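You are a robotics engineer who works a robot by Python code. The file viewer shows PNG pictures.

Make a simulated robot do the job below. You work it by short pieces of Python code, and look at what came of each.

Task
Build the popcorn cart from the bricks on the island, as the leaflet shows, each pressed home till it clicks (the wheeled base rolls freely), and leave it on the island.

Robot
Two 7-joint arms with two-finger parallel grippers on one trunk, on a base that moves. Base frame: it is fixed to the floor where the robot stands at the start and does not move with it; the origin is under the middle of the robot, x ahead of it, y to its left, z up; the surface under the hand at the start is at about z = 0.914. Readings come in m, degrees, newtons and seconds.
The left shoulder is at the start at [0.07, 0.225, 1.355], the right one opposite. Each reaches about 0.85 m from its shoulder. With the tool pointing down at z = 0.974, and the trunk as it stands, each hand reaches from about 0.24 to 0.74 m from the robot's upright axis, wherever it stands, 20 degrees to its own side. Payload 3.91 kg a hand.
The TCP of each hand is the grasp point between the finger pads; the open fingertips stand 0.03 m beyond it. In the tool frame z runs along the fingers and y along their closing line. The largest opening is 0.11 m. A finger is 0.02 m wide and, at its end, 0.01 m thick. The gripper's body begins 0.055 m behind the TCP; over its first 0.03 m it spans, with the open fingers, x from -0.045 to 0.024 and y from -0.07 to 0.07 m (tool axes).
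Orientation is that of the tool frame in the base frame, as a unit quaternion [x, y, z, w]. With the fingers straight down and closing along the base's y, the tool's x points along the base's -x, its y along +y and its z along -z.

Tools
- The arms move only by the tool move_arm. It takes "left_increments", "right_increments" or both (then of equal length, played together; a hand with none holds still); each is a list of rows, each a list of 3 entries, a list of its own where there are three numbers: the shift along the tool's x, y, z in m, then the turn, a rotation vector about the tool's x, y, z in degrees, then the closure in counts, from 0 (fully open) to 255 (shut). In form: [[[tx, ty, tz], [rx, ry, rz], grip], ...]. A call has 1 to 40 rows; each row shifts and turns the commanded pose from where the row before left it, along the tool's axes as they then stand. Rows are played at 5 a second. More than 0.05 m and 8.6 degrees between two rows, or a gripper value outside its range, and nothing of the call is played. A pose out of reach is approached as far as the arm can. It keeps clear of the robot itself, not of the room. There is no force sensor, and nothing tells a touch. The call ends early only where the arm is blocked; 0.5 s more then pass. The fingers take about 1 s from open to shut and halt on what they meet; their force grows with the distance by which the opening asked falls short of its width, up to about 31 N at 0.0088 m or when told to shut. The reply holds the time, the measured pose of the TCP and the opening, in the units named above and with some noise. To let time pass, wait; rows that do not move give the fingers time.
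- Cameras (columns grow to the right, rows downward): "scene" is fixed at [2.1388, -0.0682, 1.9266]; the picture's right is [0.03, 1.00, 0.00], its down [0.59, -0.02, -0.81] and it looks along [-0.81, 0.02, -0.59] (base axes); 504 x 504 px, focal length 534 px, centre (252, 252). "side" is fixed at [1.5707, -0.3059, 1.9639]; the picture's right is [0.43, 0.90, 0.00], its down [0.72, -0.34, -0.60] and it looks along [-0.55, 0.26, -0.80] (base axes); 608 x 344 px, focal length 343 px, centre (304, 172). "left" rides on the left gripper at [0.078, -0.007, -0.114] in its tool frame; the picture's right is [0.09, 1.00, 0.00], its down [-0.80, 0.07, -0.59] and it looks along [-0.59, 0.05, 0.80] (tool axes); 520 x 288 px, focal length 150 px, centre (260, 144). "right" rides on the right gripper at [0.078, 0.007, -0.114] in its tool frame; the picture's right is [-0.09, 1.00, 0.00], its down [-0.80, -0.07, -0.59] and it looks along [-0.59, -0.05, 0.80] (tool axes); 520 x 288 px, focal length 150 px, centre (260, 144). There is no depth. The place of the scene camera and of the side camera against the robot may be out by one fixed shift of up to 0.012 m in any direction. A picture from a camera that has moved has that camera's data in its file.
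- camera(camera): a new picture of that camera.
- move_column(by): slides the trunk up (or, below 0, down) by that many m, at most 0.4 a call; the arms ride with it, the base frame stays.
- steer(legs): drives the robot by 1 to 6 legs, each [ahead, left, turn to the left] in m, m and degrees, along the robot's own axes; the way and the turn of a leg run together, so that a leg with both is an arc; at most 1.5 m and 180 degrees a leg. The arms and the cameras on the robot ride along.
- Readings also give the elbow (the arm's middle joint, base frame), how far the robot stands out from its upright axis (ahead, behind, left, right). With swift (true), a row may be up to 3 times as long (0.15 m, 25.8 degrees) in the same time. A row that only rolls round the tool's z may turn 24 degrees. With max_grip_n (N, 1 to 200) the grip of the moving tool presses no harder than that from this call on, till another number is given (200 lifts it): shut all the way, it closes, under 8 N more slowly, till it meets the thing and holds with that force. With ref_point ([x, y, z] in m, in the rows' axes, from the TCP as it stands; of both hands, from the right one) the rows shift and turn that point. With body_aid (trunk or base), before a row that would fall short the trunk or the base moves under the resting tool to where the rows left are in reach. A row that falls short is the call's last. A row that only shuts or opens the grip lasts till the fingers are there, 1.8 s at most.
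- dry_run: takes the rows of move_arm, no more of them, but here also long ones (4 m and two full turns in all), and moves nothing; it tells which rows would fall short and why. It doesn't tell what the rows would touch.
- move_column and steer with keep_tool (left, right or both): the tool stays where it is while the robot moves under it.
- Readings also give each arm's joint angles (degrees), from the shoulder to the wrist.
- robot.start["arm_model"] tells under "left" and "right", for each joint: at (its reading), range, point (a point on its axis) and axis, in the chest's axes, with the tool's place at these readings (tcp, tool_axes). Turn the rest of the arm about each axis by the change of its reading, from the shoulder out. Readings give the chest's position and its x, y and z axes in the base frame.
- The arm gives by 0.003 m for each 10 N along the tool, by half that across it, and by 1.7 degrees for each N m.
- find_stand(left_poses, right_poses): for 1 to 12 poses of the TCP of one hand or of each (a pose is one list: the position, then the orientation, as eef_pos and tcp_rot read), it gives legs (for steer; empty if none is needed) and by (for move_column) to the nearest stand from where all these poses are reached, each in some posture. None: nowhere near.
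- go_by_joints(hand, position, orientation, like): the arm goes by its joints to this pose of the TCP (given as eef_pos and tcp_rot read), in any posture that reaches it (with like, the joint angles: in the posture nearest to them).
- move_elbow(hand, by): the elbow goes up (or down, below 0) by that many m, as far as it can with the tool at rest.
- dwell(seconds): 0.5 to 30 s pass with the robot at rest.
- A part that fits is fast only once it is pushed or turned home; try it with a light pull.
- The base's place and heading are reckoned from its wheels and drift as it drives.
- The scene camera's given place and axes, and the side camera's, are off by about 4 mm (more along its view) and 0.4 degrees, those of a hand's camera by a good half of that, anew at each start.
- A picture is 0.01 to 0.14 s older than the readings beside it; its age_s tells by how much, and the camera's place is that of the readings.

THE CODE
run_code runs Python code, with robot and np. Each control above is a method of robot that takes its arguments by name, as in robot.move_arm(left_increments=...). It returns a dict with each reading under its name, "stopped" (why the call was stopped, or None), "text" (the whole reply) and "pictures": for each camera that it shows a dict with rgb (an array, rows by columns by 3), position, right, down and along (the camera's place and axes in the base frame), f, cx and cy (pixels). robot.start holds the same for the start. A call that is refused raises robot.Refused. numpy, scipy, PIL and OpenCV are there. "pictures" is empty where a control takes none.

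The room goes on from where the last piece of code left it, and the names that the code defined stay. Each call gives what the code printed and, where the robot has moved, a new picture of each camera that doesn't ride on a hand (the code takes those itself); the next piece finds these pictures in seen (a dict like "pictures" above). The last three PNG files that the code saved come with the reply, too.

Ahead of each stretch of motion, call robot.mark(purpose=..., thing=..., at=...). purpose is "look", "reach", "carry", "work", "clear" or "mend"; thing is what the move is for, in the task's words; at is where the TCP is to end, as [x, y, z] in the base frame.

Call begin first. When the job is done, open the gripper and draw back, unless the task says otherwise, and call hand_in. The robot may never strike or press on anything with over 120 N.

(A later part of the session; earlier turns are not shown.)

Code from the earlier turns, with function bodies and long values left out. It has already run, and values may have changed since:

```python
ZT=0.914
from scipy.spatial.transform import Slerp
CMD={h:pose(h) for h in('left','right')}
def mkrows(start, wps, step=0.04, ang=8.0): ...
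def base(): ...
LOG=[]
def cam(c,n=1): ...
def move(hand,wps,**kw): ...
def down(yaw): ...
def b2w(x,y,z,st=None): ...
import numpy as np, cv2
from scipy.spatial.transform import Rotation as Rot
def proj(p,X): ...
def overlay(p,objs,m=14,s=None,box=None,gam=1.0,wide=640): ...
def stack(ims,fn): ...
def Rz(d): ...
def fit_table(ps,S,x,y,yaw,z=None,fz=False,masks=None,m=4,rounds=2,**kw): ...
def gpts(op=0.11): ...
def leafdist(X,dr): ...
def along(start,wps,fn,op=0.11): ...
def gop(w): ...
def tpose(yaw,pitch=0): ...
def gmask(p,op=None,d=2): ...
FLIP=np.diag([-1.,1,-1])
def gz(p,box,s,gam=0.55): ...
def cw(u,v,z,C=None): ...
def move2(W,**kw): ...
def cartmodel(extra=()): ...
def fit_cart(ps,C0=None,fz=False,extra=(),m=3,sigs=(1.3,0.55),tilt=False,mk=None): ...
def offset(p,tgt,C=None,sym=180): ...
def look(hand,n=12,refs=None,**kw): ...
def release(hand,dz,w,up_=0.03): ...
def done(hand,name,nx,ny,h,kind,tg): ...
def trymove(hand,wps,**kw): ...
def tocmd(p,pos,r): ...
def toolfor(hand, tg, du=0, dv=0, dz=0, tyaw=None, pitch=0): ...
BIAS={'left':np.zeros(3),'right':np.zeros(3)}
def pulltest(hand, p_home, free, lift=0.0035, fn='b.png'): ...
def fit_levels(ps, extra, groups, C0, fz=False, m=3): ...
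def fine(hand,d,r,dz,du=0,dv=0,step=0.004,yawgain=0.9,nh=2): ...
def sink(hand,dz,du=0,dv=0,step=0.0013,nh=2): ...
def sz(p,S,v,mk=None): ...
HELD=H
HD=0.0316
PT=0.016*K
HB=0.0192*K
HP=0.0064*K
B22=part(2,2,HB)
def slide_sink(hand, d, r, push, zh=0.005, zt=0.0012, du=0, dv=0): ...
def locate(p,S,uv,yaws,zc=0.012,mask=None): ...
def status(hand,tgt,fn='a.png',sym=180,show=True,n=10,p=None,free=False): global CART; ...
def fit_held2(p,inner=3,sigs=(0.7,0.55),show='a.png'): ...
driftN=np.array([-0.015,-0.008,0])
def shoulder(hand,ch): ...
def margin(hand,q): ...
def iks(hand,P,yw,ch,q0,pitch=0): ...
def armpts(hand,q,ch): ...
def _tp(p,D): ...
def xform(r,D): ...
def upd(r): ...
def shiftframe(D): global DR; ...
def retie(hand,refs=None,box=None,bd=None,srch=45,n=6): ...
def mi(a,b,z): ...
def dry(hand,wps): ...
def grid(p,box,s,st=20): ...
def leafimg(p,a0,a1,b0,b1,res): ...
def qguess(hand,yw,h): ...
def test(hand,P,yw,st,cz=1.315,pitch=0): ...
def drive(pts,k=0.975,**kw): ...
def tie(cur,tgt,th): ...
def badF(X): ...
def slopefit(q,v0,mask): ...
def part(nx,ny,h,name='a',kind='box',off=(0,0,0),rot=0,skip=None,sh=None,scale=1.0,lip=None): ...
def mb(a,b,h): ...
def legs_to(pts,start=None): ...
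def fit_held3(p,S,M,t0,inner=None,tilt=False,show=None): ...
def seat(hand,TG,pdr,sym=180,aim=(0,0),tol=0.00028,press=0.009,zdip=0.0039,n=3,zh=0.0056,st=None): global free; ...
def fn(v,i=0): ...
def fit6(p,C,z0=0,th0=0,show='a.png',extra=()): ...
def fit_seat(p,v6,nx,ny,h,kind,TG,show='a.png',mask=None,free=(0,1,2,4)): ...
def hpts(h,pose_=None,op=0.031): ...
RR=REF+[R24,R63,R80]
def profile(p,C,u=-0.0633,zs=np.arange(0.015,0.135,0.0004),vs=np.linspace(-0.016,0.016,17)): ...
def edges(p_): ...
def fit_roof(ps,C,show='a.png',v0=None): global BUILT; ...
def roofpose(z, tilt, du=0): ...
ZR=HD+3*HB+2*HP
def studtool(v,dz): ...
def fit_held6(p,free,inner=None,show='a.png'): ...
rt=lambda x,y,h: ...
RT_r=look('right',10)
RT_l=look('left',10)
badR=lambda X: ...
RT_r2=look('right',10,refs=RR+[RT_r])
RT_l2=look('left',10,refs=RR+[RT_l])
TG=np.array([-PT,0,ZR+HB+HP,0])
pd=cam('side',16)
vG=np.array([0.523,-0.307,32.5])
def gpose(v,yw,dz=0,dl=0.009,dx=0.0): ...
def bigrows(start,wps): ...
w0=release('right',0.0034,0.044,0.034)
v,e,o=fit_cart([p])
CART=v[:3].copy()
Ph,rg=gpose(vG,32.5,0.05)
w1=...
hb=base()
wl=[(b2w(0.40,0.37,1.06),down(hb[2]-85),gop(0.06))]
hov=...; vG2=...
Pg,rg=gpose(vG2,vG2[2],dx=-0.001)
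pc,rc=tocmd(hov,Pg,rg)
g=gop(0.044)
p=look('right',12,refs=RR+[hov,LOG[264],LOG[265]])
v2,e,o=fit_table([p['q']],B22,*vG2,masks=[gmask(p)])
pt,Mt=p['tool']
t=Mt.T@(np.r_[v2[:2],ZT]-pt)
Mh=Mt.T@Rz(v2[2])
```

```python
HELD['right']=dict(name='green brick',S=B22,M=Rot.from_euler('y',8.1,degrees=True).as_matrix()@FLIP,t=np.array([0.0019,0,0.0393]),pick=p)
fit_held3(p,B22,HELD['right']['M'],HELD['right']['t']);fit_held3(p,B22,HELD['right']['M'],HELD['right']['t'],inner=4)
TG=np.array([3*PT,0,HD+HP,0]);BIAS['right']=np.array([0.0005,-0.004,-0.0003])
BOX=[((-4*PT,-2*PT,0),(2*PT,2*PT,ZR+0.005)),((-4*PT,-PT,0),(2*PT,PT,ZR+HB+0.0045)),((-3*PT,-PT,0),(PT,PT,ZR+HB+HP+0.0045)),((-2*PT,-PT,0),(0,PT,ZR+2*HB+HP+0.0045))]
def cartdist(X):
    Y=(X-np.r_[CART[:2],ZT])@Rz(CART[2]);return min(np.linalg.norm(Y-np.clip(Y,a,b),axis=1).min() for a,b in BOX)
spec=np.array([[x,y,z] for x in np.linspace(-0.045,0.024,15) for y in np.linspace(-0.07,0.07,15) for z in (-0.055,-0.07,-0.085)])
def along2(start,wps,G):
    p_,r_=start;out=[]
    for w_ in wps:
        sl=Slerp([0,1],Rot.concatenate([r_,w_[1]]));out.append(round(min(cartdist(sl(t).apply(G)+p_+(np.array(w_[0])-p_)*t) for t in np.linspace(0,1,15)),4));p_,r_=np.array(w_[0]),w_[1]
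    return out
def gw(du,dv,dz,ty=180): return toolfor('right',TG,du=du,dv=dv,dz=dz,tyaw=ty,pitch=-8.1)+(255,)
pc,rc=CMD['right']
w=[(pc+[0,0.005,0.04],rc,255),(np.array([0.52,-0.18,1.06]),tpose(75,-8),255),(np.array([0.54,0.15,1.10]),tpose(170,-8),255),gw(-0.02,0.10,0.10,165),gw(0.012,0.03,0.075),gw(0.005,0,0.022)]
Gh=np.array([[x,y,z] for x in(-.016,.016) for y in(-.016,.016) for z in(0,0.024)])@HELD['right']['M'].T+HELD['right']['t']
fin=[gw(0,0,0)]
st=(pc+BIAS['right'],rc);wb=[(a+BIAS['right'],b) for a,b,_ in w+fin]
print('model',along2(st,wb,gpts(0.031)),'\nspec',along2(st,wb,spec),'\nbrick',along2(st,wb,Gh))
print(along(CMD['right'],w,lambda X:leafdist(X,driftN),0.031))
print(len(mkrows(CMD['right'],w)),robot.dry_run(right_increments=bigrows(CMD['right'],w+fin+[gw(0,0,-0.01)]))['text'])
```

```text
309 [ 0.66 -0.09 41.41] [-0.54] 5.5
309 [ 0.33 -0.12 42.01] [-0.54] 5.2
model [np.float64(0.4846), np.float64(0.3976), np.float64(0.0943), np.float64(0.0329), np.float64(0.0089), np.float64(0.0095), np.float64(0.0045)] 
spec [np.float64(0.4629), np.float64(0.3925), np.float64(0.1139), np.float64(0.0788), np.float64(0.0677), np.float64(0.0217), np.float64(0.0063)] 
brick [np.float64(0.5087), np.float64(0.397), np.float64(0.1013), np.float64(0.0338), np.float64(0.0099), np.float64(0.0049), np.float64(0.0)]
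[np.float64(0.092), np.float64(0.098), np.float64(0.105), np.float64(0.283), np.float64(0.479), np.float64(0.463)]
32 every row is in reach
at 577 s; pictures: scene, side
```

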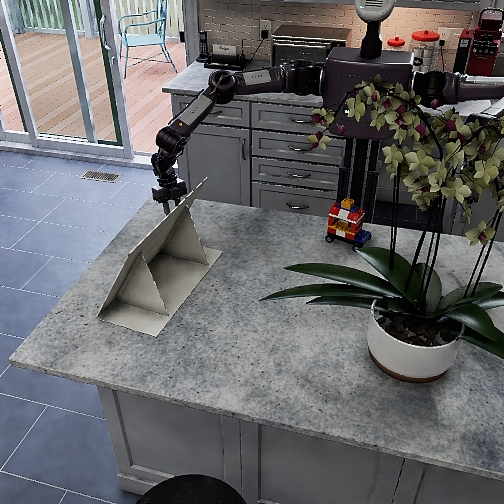

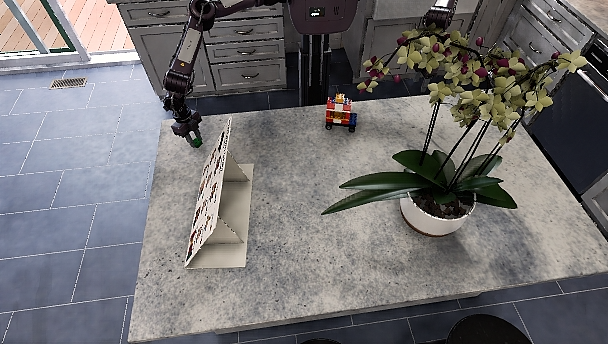

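```python
w=w[:3]+[gw(-0.015,0.10,0.11,165),gw(0.018,0.04,0.10),gw(0.012,0.005,0.055),gw(0.006,0,0.022)+(0.012,)]
w+=[w[-1][:3]]*2
wb=[(a[0]+BIAS['right'],a[1]) for a in w]
print('model',along2(st,wb,gpts(0.031)),'\nbrick',along2(st,wb,Gh))
robot.mark(purpose='carry',thing='green brick',at=list(map(float,fin[0][0])))
if min(along2(st,wb,Gh)[:6])>0.011 and trymove('right',w):
    p,d,r=status('right',TG,sym=90)
    fit_held3(p,B22,HELD['right']['M'],HELD['right']['t']);fit_held3(p,B22,HELD['right']['M'],HELD['right']['t'],inner=4);fit_held2(p,inner=4,show='b.png')
```

```text
model [np.float64(0.4846), np.float64(0.3976), np.float64(0.0943), np.float64(0.0329), np.float64(0.0301), np.float64(0.0165), np.float64(0.0105), np.float64(0.0105), np.float64(0.0105)] 
brick [np.float64(0.5087), np.float64(0.397), np.float64(0.1013), np.float64(0.0358), np.float64(0.0234), np.float64(0.0119), np.float64(0.0059), np.float64(0.0059), np.float64(0.0059)]
right t 585.1 stopped None pos [0.6958 0.3319 1.0133] err [-1.4 -0.9 -0.1] rot err [ 0.03 -0.03  0.21] open 0.0307 q [106.3, -17.7, -124.3, 65.8, -67.9, 31.0, -81.2]
[310] offset [ 5.02 -0.54 22.03] rot [ 0.14 -0.03  0.16] | cart [ 0.6652  0.2817 55.4207] held d [-0. -0.  0.] rms 3.1 | tool-cmd [ 0.52 -5.07 -0.26] n [ 1.9 -2.8 -0.4 -0.1  0.1  0.1]
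310 [ 1.38 -0.04 39.41] [-0.04] 2.5
310 [ 2.09 -0.06 38.18] [-0.02] 2.5
held t [ 1.46 -0.07 39.3 ] dyaw 0.01 rms 2.5
at 585 s; pictures: scene, side, a.png, b.png
```

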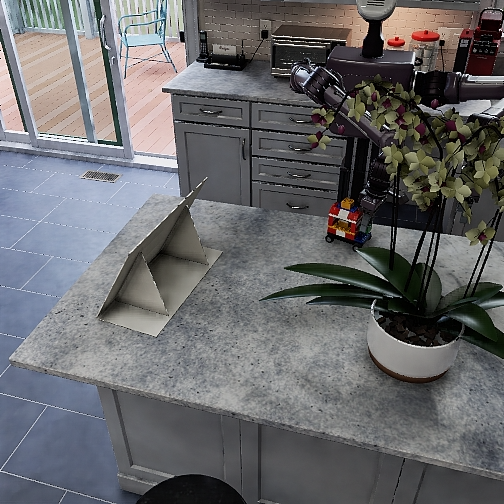

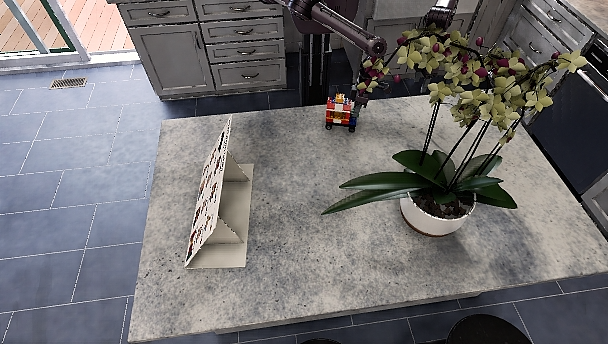

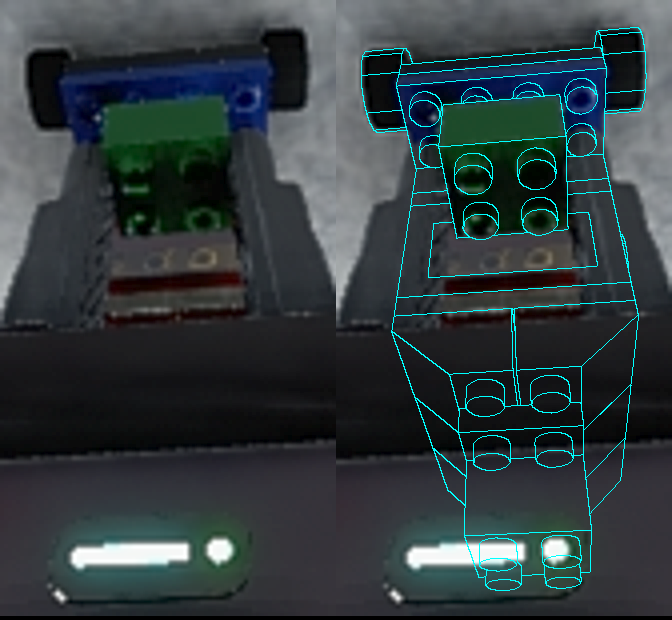

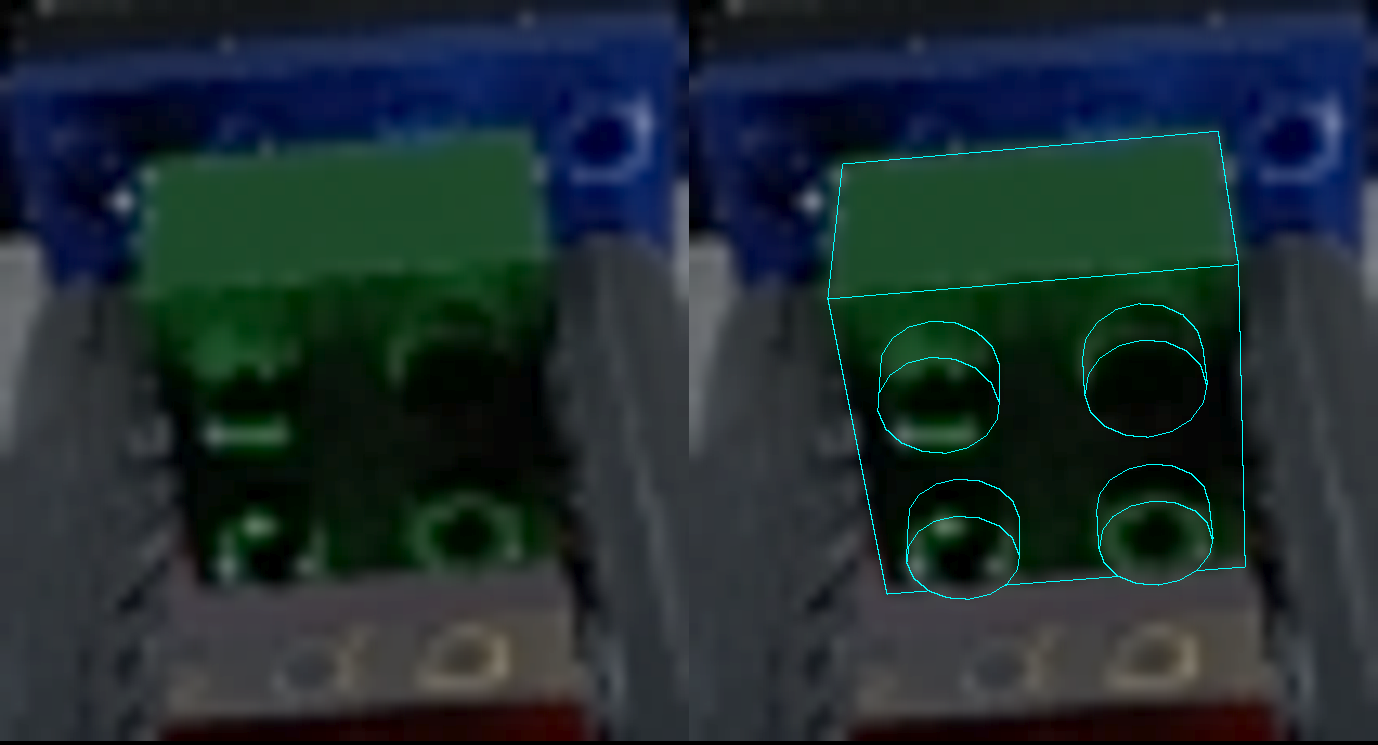

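```python
HELD['right']['t']=np.array([0.0015,-0.00005,0.0393]);d,r=offset(p,TG,sym=90)
fine('right',d,r*0,0.0063,du=0.0009,step=0.004,nh=3)
p,d,r=status('right',TG,sym=90)
```

```text
offset uvz mm [ 4.63 -0.49 22.09] rot [ 0.14 -0.03  0.16]
right t 586.8 stopped None pos [0.694  0.3284 0.9981] err [-0.7 -1.6  0.4] rot err [ 0.03 -0.04  0.05] open 0.0307 q [104.6, -17.5, -125.2, 65.9, -66.9, 29.6, -80.8]
[311] offset [ 0.8  -0.45  7.34] rot [ 0.14 -0.07  0.09] | cart [ 0.6654  0.2817 55.4743] held d [ 0. -0.  0.] rms 3.7 | tool-cmd [ 1.01 -5.41  0.78] n [ 1.9 -2.9  0.3  0.  -0.1  0.1]
at 587 s; pictures: scene, side, a.png
```

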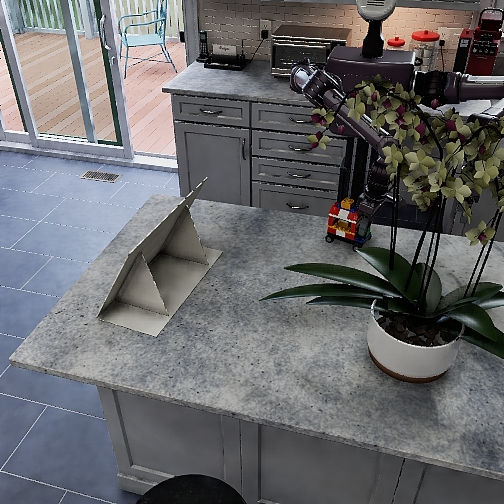

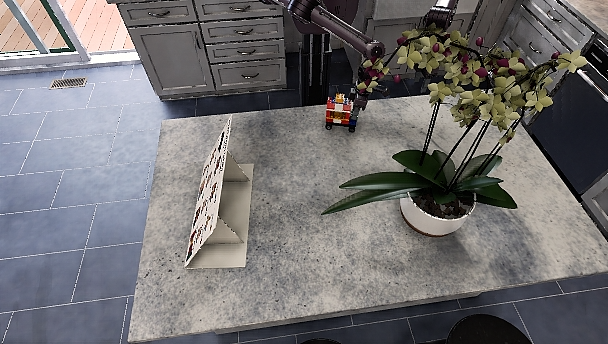

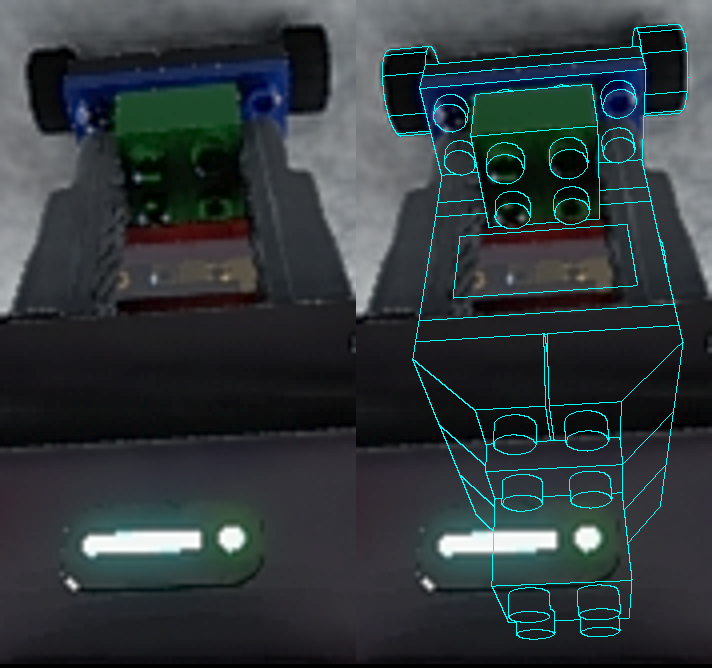

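```python
robot.mark(purpose='work',thing='green brick',at=list(map(float,CMD['right'][0]-[0,0,d[2]])))
free=p['free'].copy()
slide_sink('right',d*[1,0.8,1],r*0,(-0.0001,0),zh=0.0054,zt=0.0018)
p,d,r=status('right',TG,sym=90,show=False)
```

```text
right t 588.5 stopped None pos [0.6927 0.3262 0.9939] err [-1.2 -3.3  1.8] rot err [ 0.08 -0.14  0.06] open 0.0307 q [104.2, -17.3, -125.3, 66.1, -66.6, 29.1, -80.6]
[312] offset [-0.89 -0.01  3.2 ] rot [ 0.12 -0.07  0.33] | cart [ 0.6654  0.2816 55.1754] held d [ 0. -0. -0.] rms 3.4 | tool-cmd [ 0.68 -6.17  2.19] n [ 1.4 -2.1  0.2  0.   0.1  0. ]
at 589 s; pictures: scene, side
```

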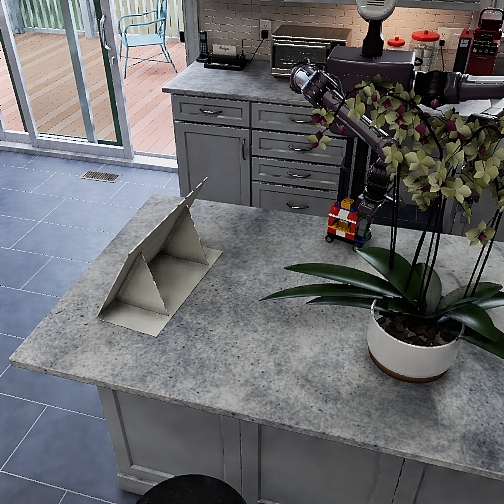

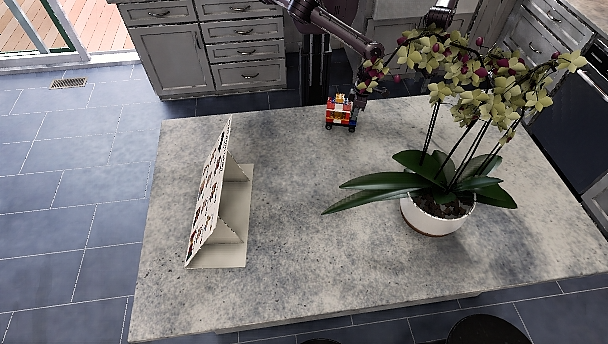

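```python
sink('right',0.0050,step=0.0017)
p,d,r=status('right',TG,sym=90,show=False)
fit6(p,CART)
```

```text
right t 589.6 stopped None pos [0.6937 0.3274 0.9913] err [-0.2 -2.1  4.2] rot err [ 0.08 -0.15 -0.04] open 0.0307 q [103.7, -17.7, -125.6, 65.4, -66.4, 29.2, -80.7]
[313] offset [-0.77 -0.07  1.04] rot [ 0.09 -0.09  0.08] | cart [ 0.6659  0.2822 55.3164] held d [-0. -0. -0.] rms 3.2 | tool-cmd [ 1.14 -5.51  5.03] n [ 1.4 -1.9  1.6 -0.1  0.1  0.1]
cart [ 0.6657  0.2813 55.5533  0.0026 -0.479   3.7413] 3.7
held in cart frame [-2.4  -0.26  1.47] [ -6.01  -0.91 179.73]
at 590 s; pictures: scene, side, a.png
```

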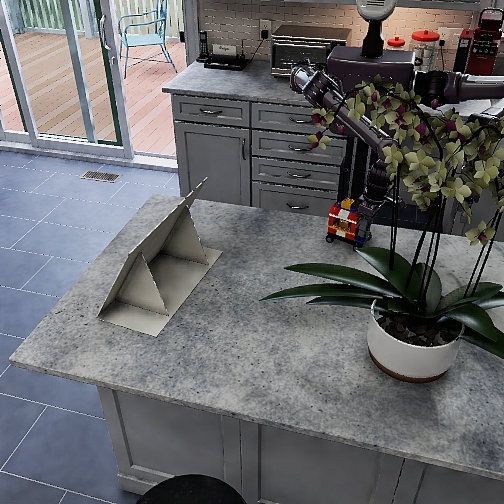

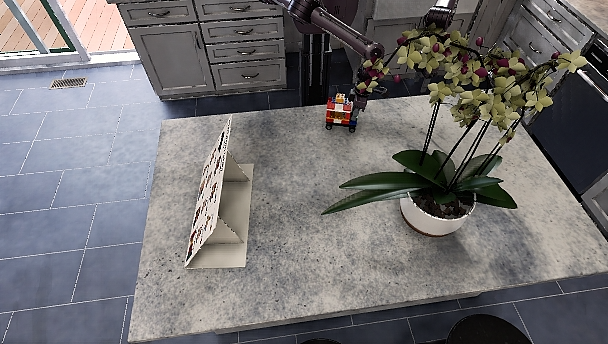

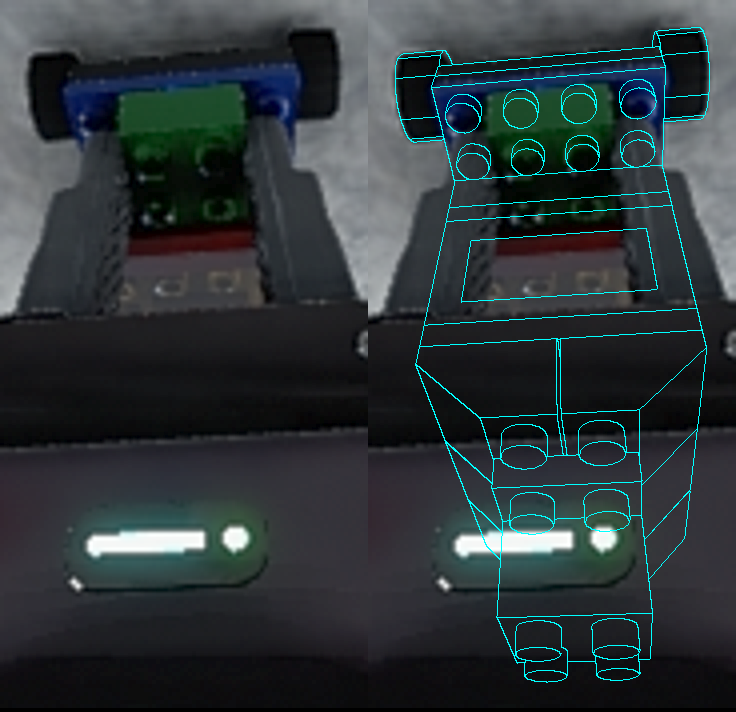

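```python
pl=look('left',12,refs=RR+[RT_l,RT_l2]);ps2=cam('side',16)
o=[(cartmodel(),Rz(CART[2]),np.r_[CART[:2],ZT])]
uv=proj(pl['q'],cw(0,0,0.07));print(uv)
a=gz(pd,(312,82,372,140),10,0.8);b=gz(ps2,(312,82,372,140),10,0.8)
stack([overlay(pl['q'],o,gam=0.7,m=10,wide=600),np.hstack([a,b])],'a.png')
```

```text
loc 314 565 n [ 0.28 -6.08 -1.25 -0.05 -0.13  0.14] res 0.09 tool [0.71   0.6192 1.06  ] -cmd [-0.76 -3.03  0.02] [-0.06  0.18 -0.25]
[263.4534 229.1506]
at 590 s; pictures: a.png
```

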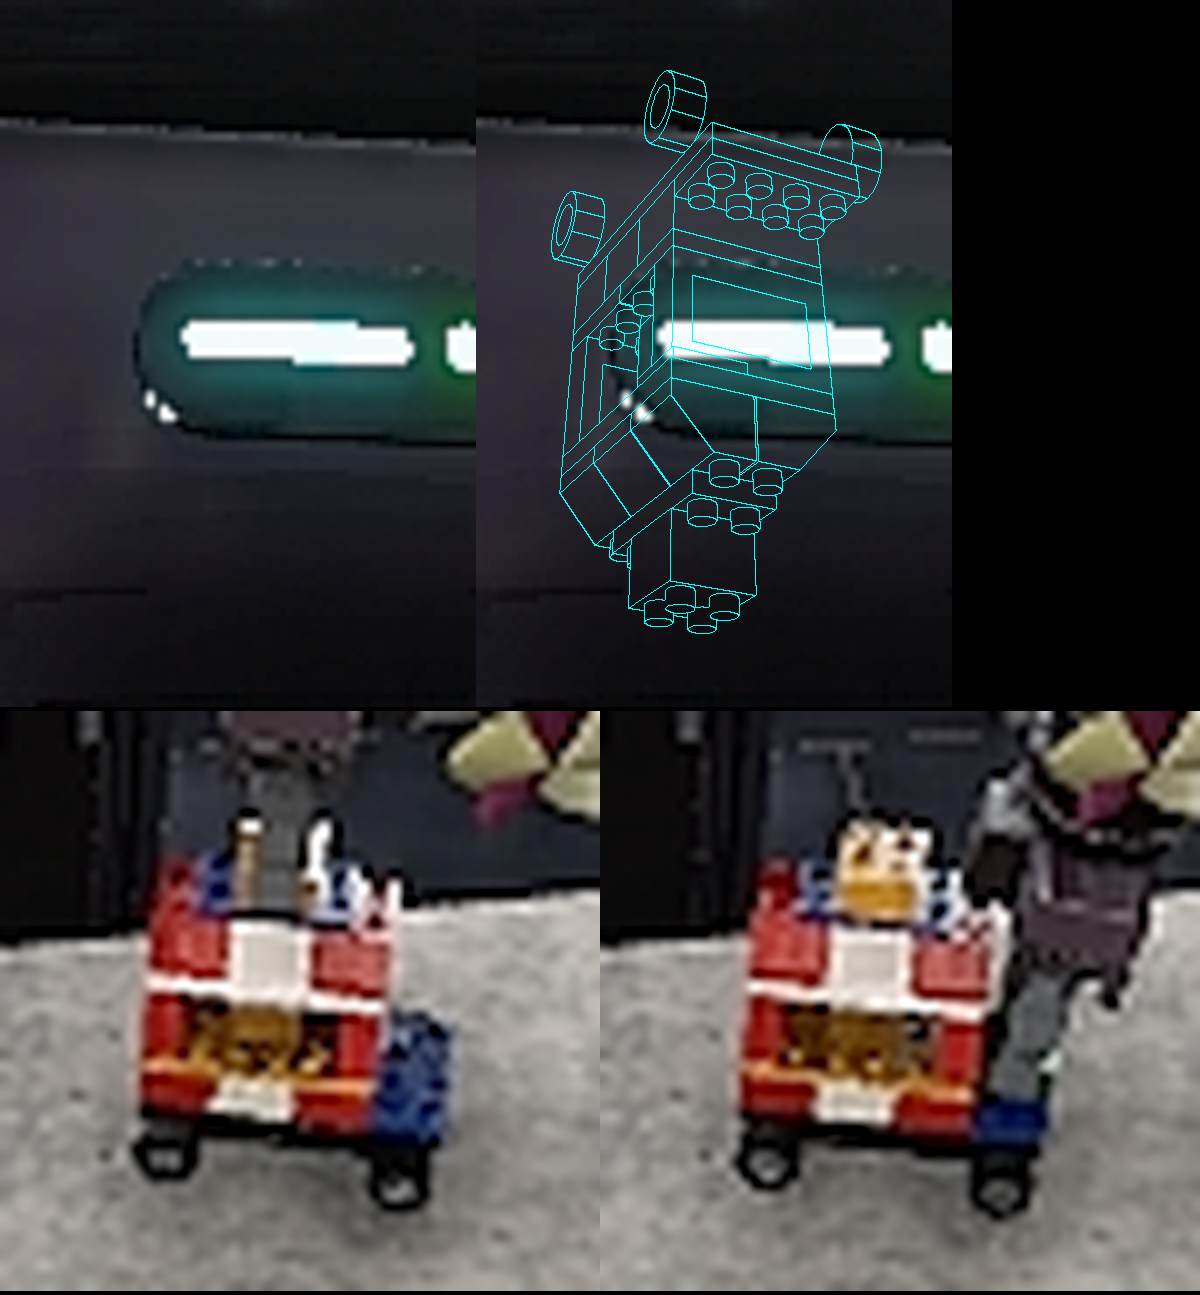

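```python
sink('right',0.0048,step=0.0018)
p,d,r=status('right',TG,sym=90,show=False)
ps3=cam('side',16);sc3=cam('scene',16)
stack([np.hstack([gz(ps2,(312,82,372,140),10,0.8),gz(ps3,(312,82,372,140),10,0.8)]),gz(sc3,(318,180,398,255),10,0.7)],'a.png')
```

```text
right t 590.7 stopped None pos [0.6945 0.3285 0.9904] err [ 0.6 -1.   8.1] rot err [-0.03 -0.2  -0.04] open 0.0307 q [101.2, -17.5, -123.3, 63.0, -69.6, 26.6, -83.4]
[316] offset [-0.93 -0.07 -0.38] rot [-0.05 -0.09  0.2 ] | cart [ 0.667   0.2839 55.2473] held d [-0. -0. -0.] rms 3.0 | tool-cmd [ 2.13 -3.92  8.4 ] n [ 1.8 -3.4  0.6  0.   0.2  0.1]
at 591 s; pictures: scene, side, a.png
```

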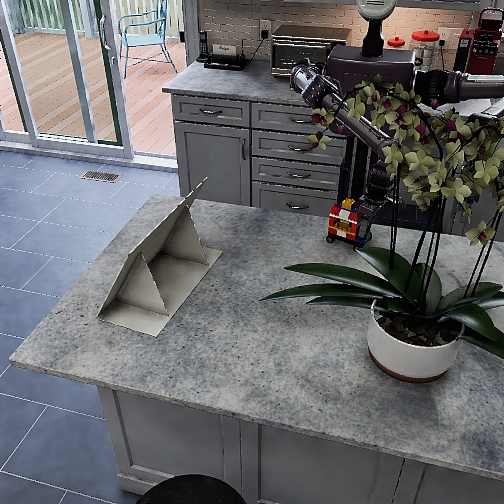

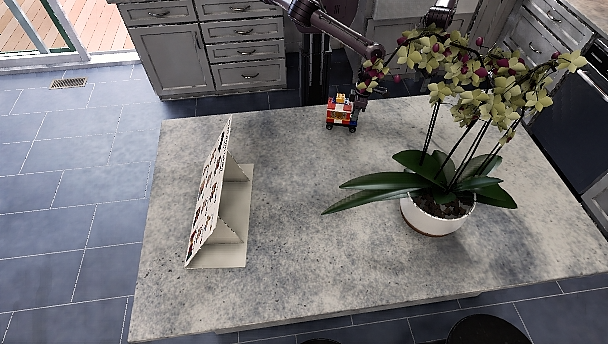

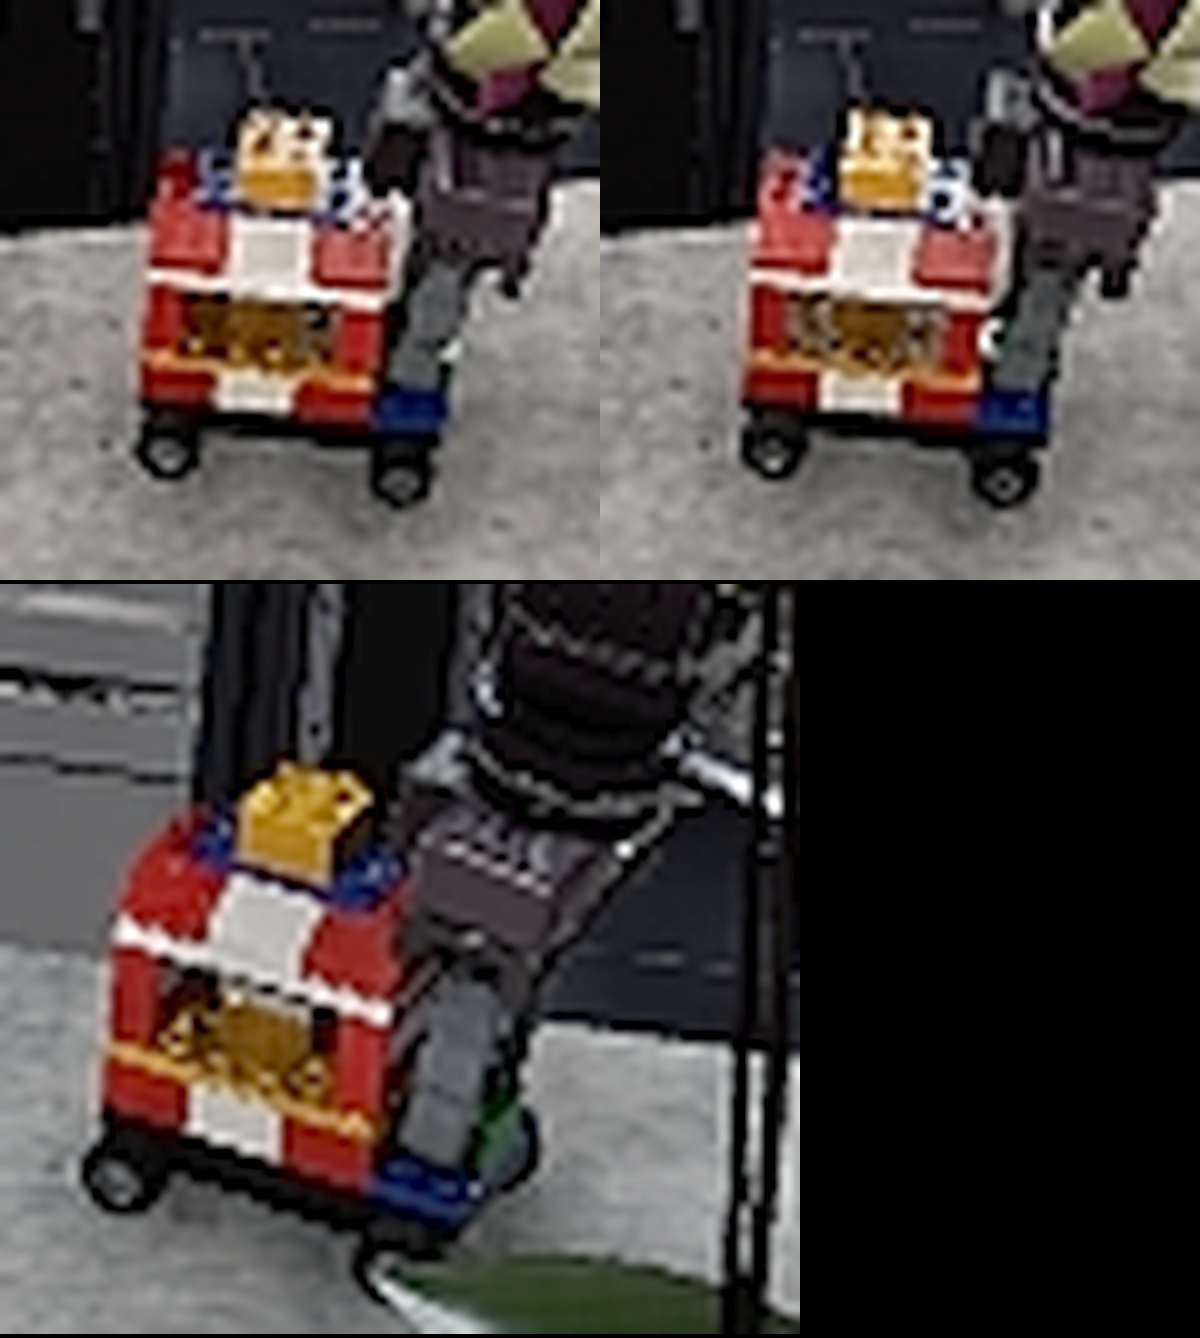

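```python
fit_held6(LOG[311],[0,2],show=None);fit_held6(p,[0,2],show=None);fit_held6(LOG[311],[0],show=None);fit_held6(p,[0],show=None)
sink('right',0.0024,du=-0.0004,step=0.0012)
p,d,r=status('right',TG,sym=90)
fit_held6(p,[0],show=None)
```

```text
311 {0: 0.63, 2: -1.48} 2.5
316 {0: 1.68, 2: -5.26} 1.9
311 {0: -0.05} 2.5
316 {0: -0.47} 2.0
right t 591.8 stopped None pos [0.6942 0.3282 0.9903] err [ 0.5 -1.  10.4] rot err [-0.03 -0.2  -0.04] open 0.0307 q [101.2, -17.5, -123.3, 62.9, -69.6, 26.6, -83.4]
[319] offset [-1.   -0.03 -0.37] rot [-0.05 -0.1   0.12] | cart [ 0.6669  0.2836 55.3227] held d [-0. -0. -0.] rms 3.2 | tool-cmd [ 2.14 -3.91 10.81] n [ 1.9 -3.3  0.6  0.   0.2  0.1]
319 {0: -0.37} 2.0
at 592 s; pictures: scene, side, a.png
```

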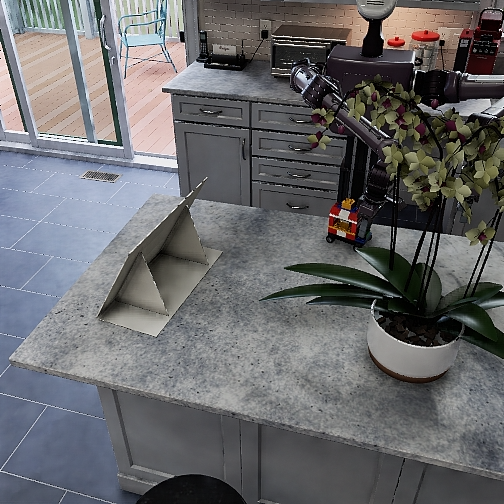

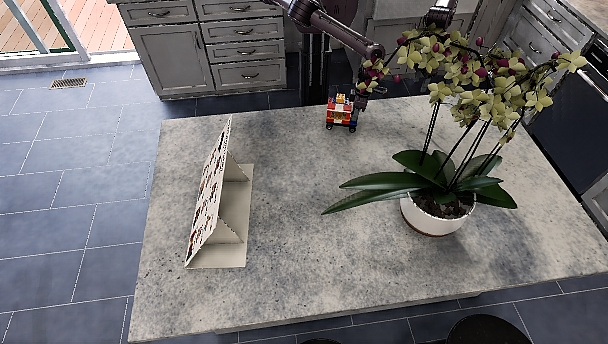

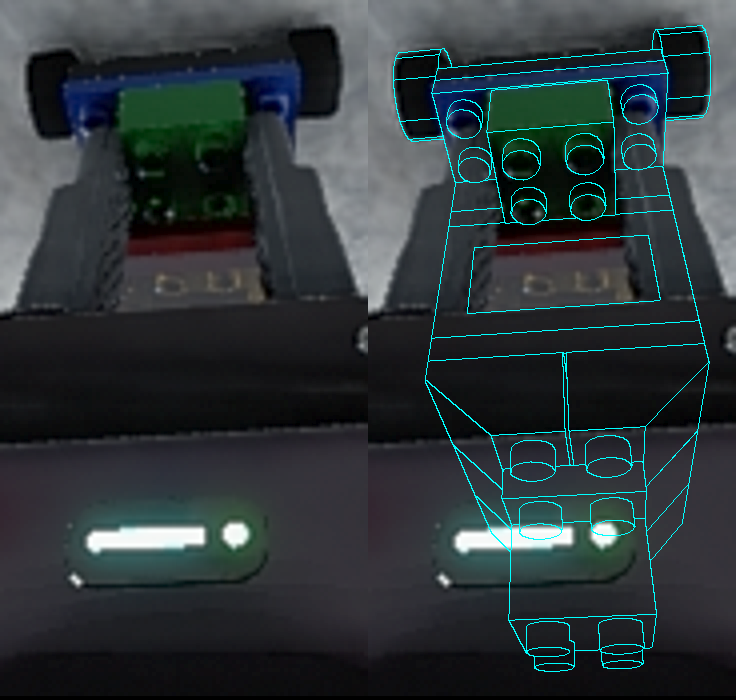

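```python
p_home=p
q,hr,cr=pulltest('right',p,free,lift=0.003,fn='c.png')
bx=(225,85,300,150)
stack([np.hstack([gz(x,bx,7,0.5) for x in (LOG[311],LOG[312],p_home)]),np.hstack([gz(x,bx,7,0.5) for x in (LOG[313],p_home,q)])],'a.png')
```

```text
right t 592.9 stopped None pos [0.6946 0.3286 0.9937] err [-0.2 -2.1  0.8] rot err [ 0.34 -0.13  0.1 ] open 0.0307 q [101.9, -16.8, -122.5, 64.3, -69.7, 26.3, -83.0]
loc 320 861 n [ 2.5  -3.08 -0.45  0.04  0.07  0.15] res 0.08 tool [0.6958 0.3255 0.9935] -cmd [ 1.   -5.22  0.52] [ 0.37 -0.02  0.16]
hand rose 2.74 cart rose 2.76 [ 0.6672  0.2841 55.7052  0.0025]
at 593 s; pictures: scene, side, c.png, a.png
```

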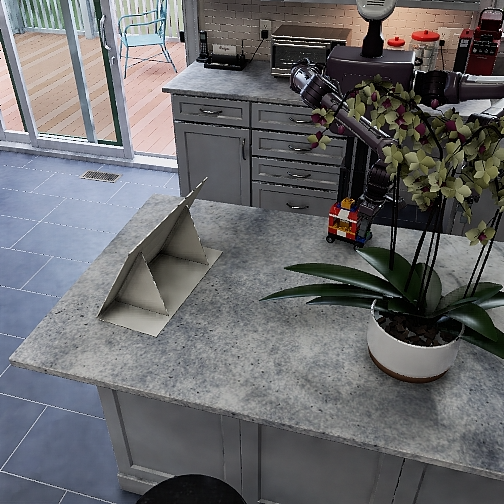

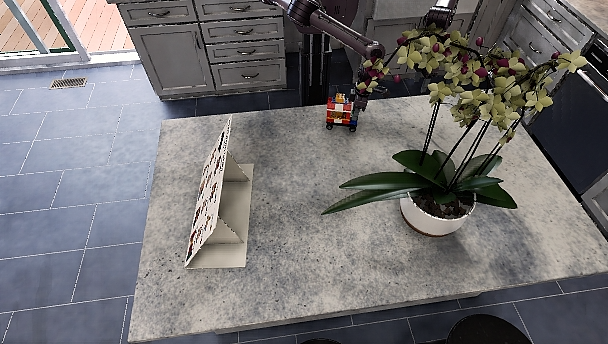

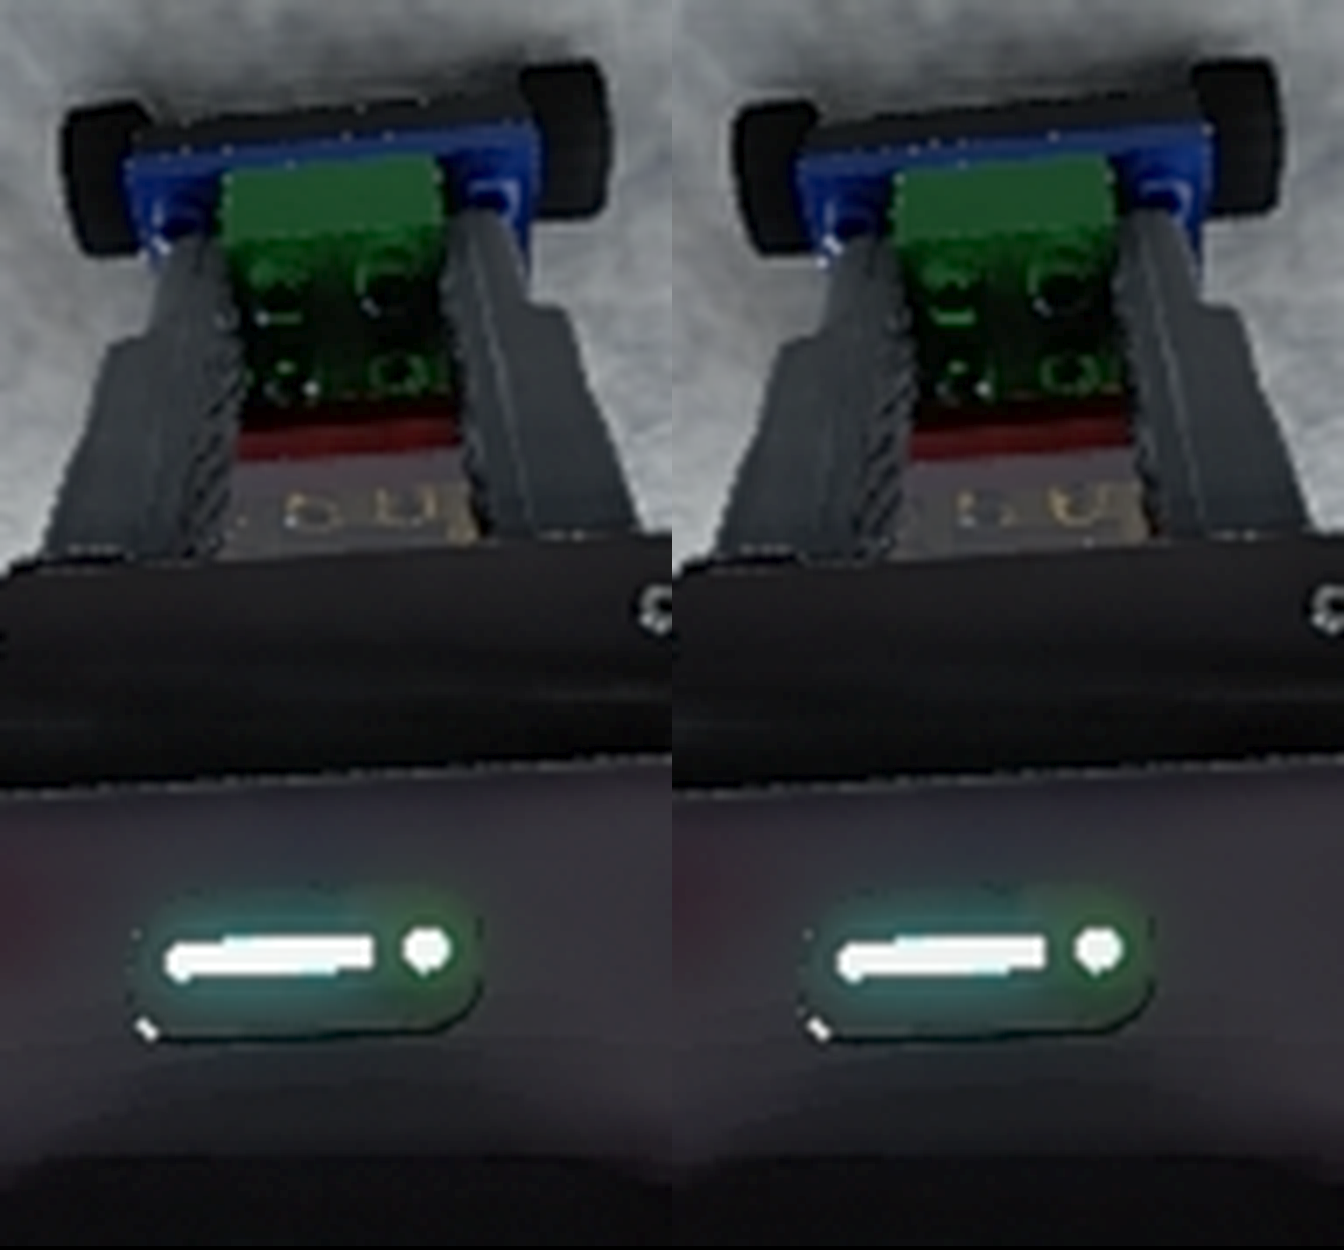

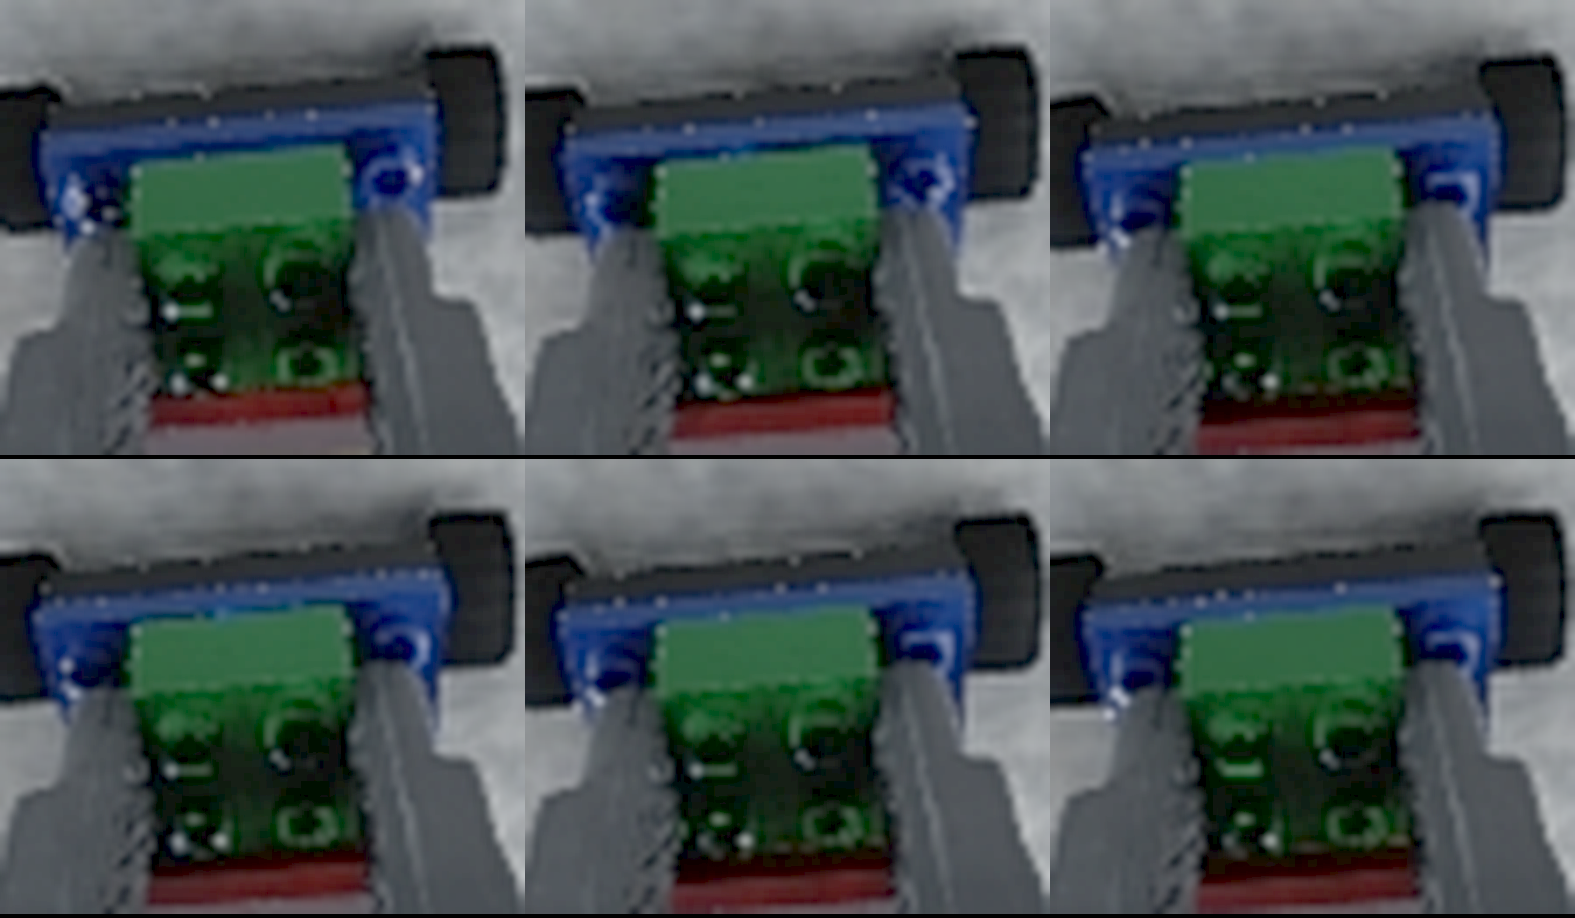

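```python
pc,rc=CMD['right'];R_=Rz(CART[2]);p0=pc-[0,0,0.0028]
w=[(p0,rc,255,0.0014),(p0,rc,255),(p0,rc,gop(0.044)),(p0+R_@[0.008,0,0.018],rc,gop(0.046),0.008),(p0+R_@[0.03,0.01,0.06],rc,gop(0.06),0.016)]
w+=[w[-1][:3]]
st=(pc+free,rc);wb=[(a[0]+free,a[1]) for a in w]
print(along2(st,wb,gpts(0.05)),along2(st,wb,spec))
robot.mark(purpose='clear',thing='green brick',at=list(map(float,w[-1][0])))
if trymove('right',w):
    done('right','green brick',2,2,HB,'box',TG)
    p=look('right',14);v,e,o=fit_cart([p]);CART=v[:3].copy();print(v,e);fit_levels([p],(),[[19]],CART);fin1=p
    stack([overlay(p['q'],o,gam=0.6,m=8,wide=600)],'a.png')
```

```text
[np.float64(0.0037), np.float64(0.0037), np.float64(0.0037), np.float64(0.0037), np.float64(0.0117), np.float64(0.0338)] [np.float64(0.0061), np.float64(0.0061), np.float64(0.0061), np.float64(0.0061), np.float64(0.0225), np.float64(0.0643)]
DRY right hand would fall short: row 10 (row 10: the arm would meet the robot's body; short by 0.012 m and 0.0 degrees; no clear posture reaches the last pose from here; it does with the base 0.1 m ahead and 0.0 to the left; it does with the tool turned by [15.0, 3.0, -1.0] degrees about the base axes; with body_aid the robot looks for a place from which the rows are in reach)
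at 593 s; pictures: scene, side
```

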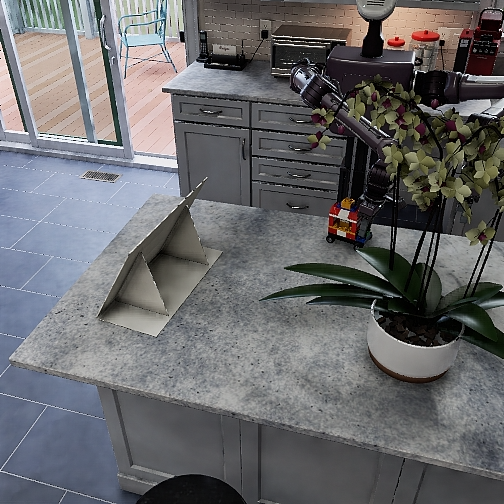

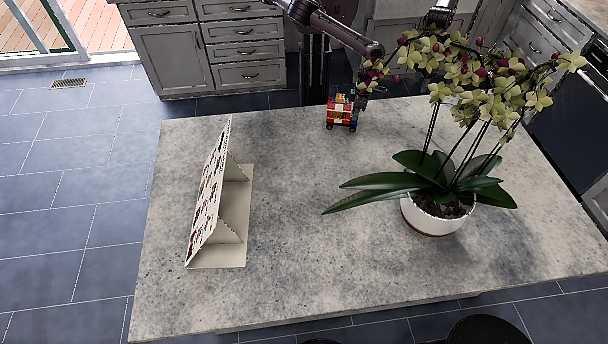

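```python
w=[(p0,rc,255,0.0014),(p0,rc,255),(p0,rc,gop(0.044)),(p0+R_@[0.005,0,0.018],rc,gop(0.046),0.008),(p0+R_@[0.010,0.002,0.055],rc,gop(0.055),0.014),(p0+R_@[0.012,0.006,0.095],rc,gop(0.07),0.02)]
w+=[w[-1][:3]]
wb=[(a[0]+free,a[1]) for a in w]
print(along2(st,wb,gpts(0.05)),along2(st,wb,spec))
robot.mark(purpose='clear',thing='green brick',at=list(map(float,w[-1][0])))
if trymove('right',w):
    done('right','green brick',2,2,HB,'box',TG)
    p=look('right',14);v,e,o=fit_cart([p]);CART=v[:3].copy();print(v,e);fit_levels([p],(),[[19]],CART);fin1=p
    stack([overlay(p['q'],o,gam=0.6,m=8,wide=600)],'a.png')
```

```text
[np.float64(0.0037), np.float64(0.0037), np.float64(0.0037), np.float64(0.0037), np.float64(0.0087), np.float64(0.0137), np.float64(0.0246)] [np.float64(0.0061), np.float64(0.0061), np.float64(0.0061), np.float64(0.0061), np.float64(0.0196), np.float64(0.0483), np.float64(0.086)]
right t 596.5 stopped None pos [0.6958 0.3421 1.0874] err [-0.9 -1.9  2.3] rot err [0.28 0.23 0.08] open 0.0694 q [114.9, -17.8, -119.6, 66.3, -73.6, 37.8, -83.2]
loc 321 937 n [ 3.13 -3.26  0.29 -0.05  0.09  0.03] res 0.08 tool [0.6975 0.3388 1.0863] -cmd [ 0.83 -5.13  1.13] [0.36 0.26 0.11]
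[ 0.6665  0.2827 55.4051] 6.156868902296671
levels [ 0.6665  0.2827 55.4051] [0.] 6.1
at 597 s; pictures: scene, side, a.png
```

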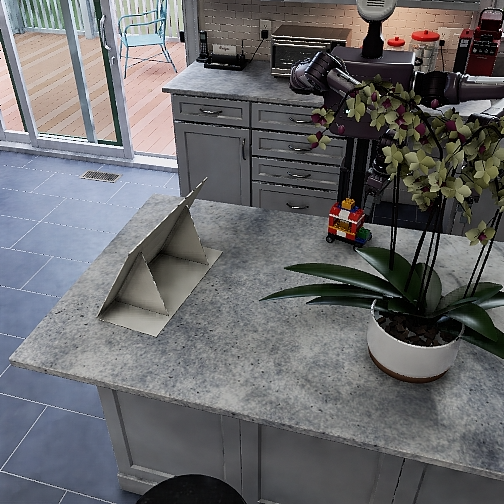

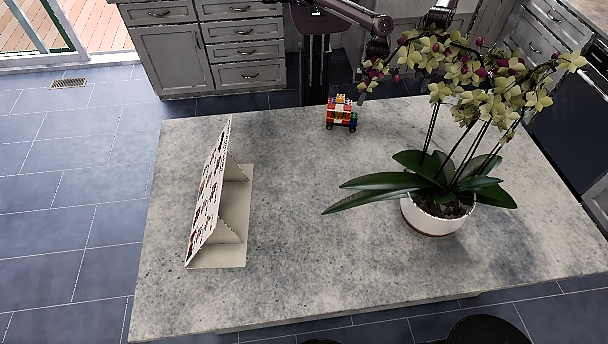

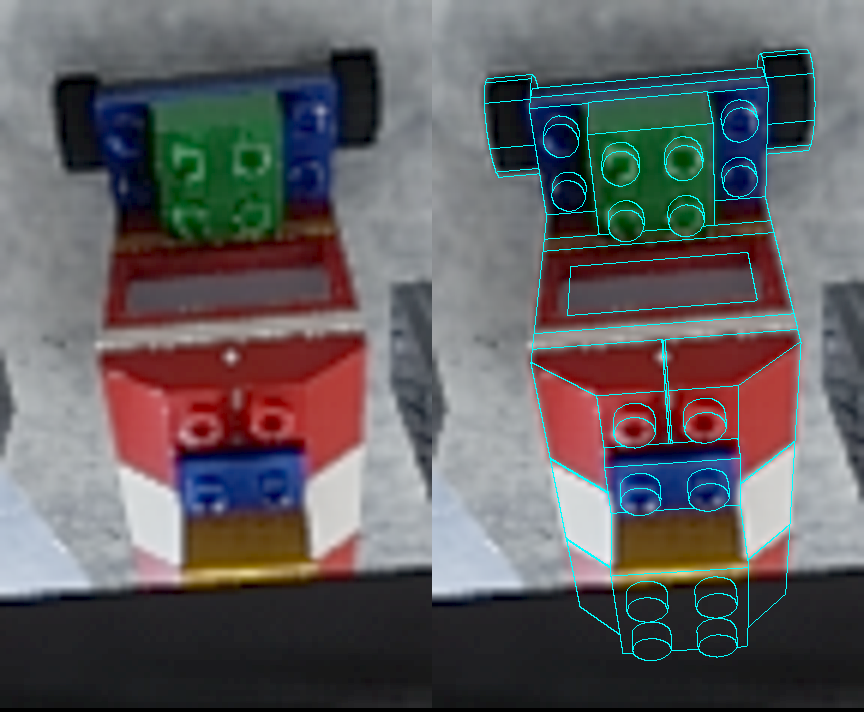

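```python
pc,rc=CMD['right'];hb=base();Pt=b2w(0.36,-0.2,1.11)
wa=[(cw(0.055,0.06,0.19),tpose(235,-4),gop(0.08)),(cw(-0.02,0.11,0.19),down(240),gop(0.09))];wa+=[wa[-1]]
wb_=[(Pt,down(hb[2]+255),0)]
print(along2((pc+free,rc),[(a[0]+free,a[1]) for a in wa+wb_],gpts(0.11)))
robot.mark(purpose='clear',thing='popcorn cart',at=list(map(float,Pt)))
if trymove('right',wa[:2]+wb_):
    fin2=look('right',14,refs=RR+[RT_r,RT_r2]);print(proj(fin2['q'],cw(0,0,0.07)))
    scF=cam('scene',16);sdF=cam('side',16)
    stack([gz(fin2,None,2,0.8),np.hstack([gz(scF,(318,188,382,252),9,0.75),gz(sdF,(310,80,374,144),9,0.8)])],'a.png')
```

```text
[np.float64(0.0307), np.float64(0.0103), np.float64(0.022), np.float64(0.0176)]
right t 599.5 stopped None pos [0.4953 0.0915 1.1121] err [-0.2 -1.4  2.1] rot err [0.3  0.16 0.19] open 0.1101 q [131.2, 53.2, -122.8, 132.5, -75.2, 18.5, -90.4]
loc 322 907 n [ 5.54 -2.91 -1.24  0.03  0.17  0.2 ] res 0.05 tool [0.4983 0.0884 1.1111] -cmd [ 2.75 -4.52  1.12] [0.43 0.39 0.23]
[ 283.47   -326.3544]
at 600 s; pictures: scene, side, a.png
```

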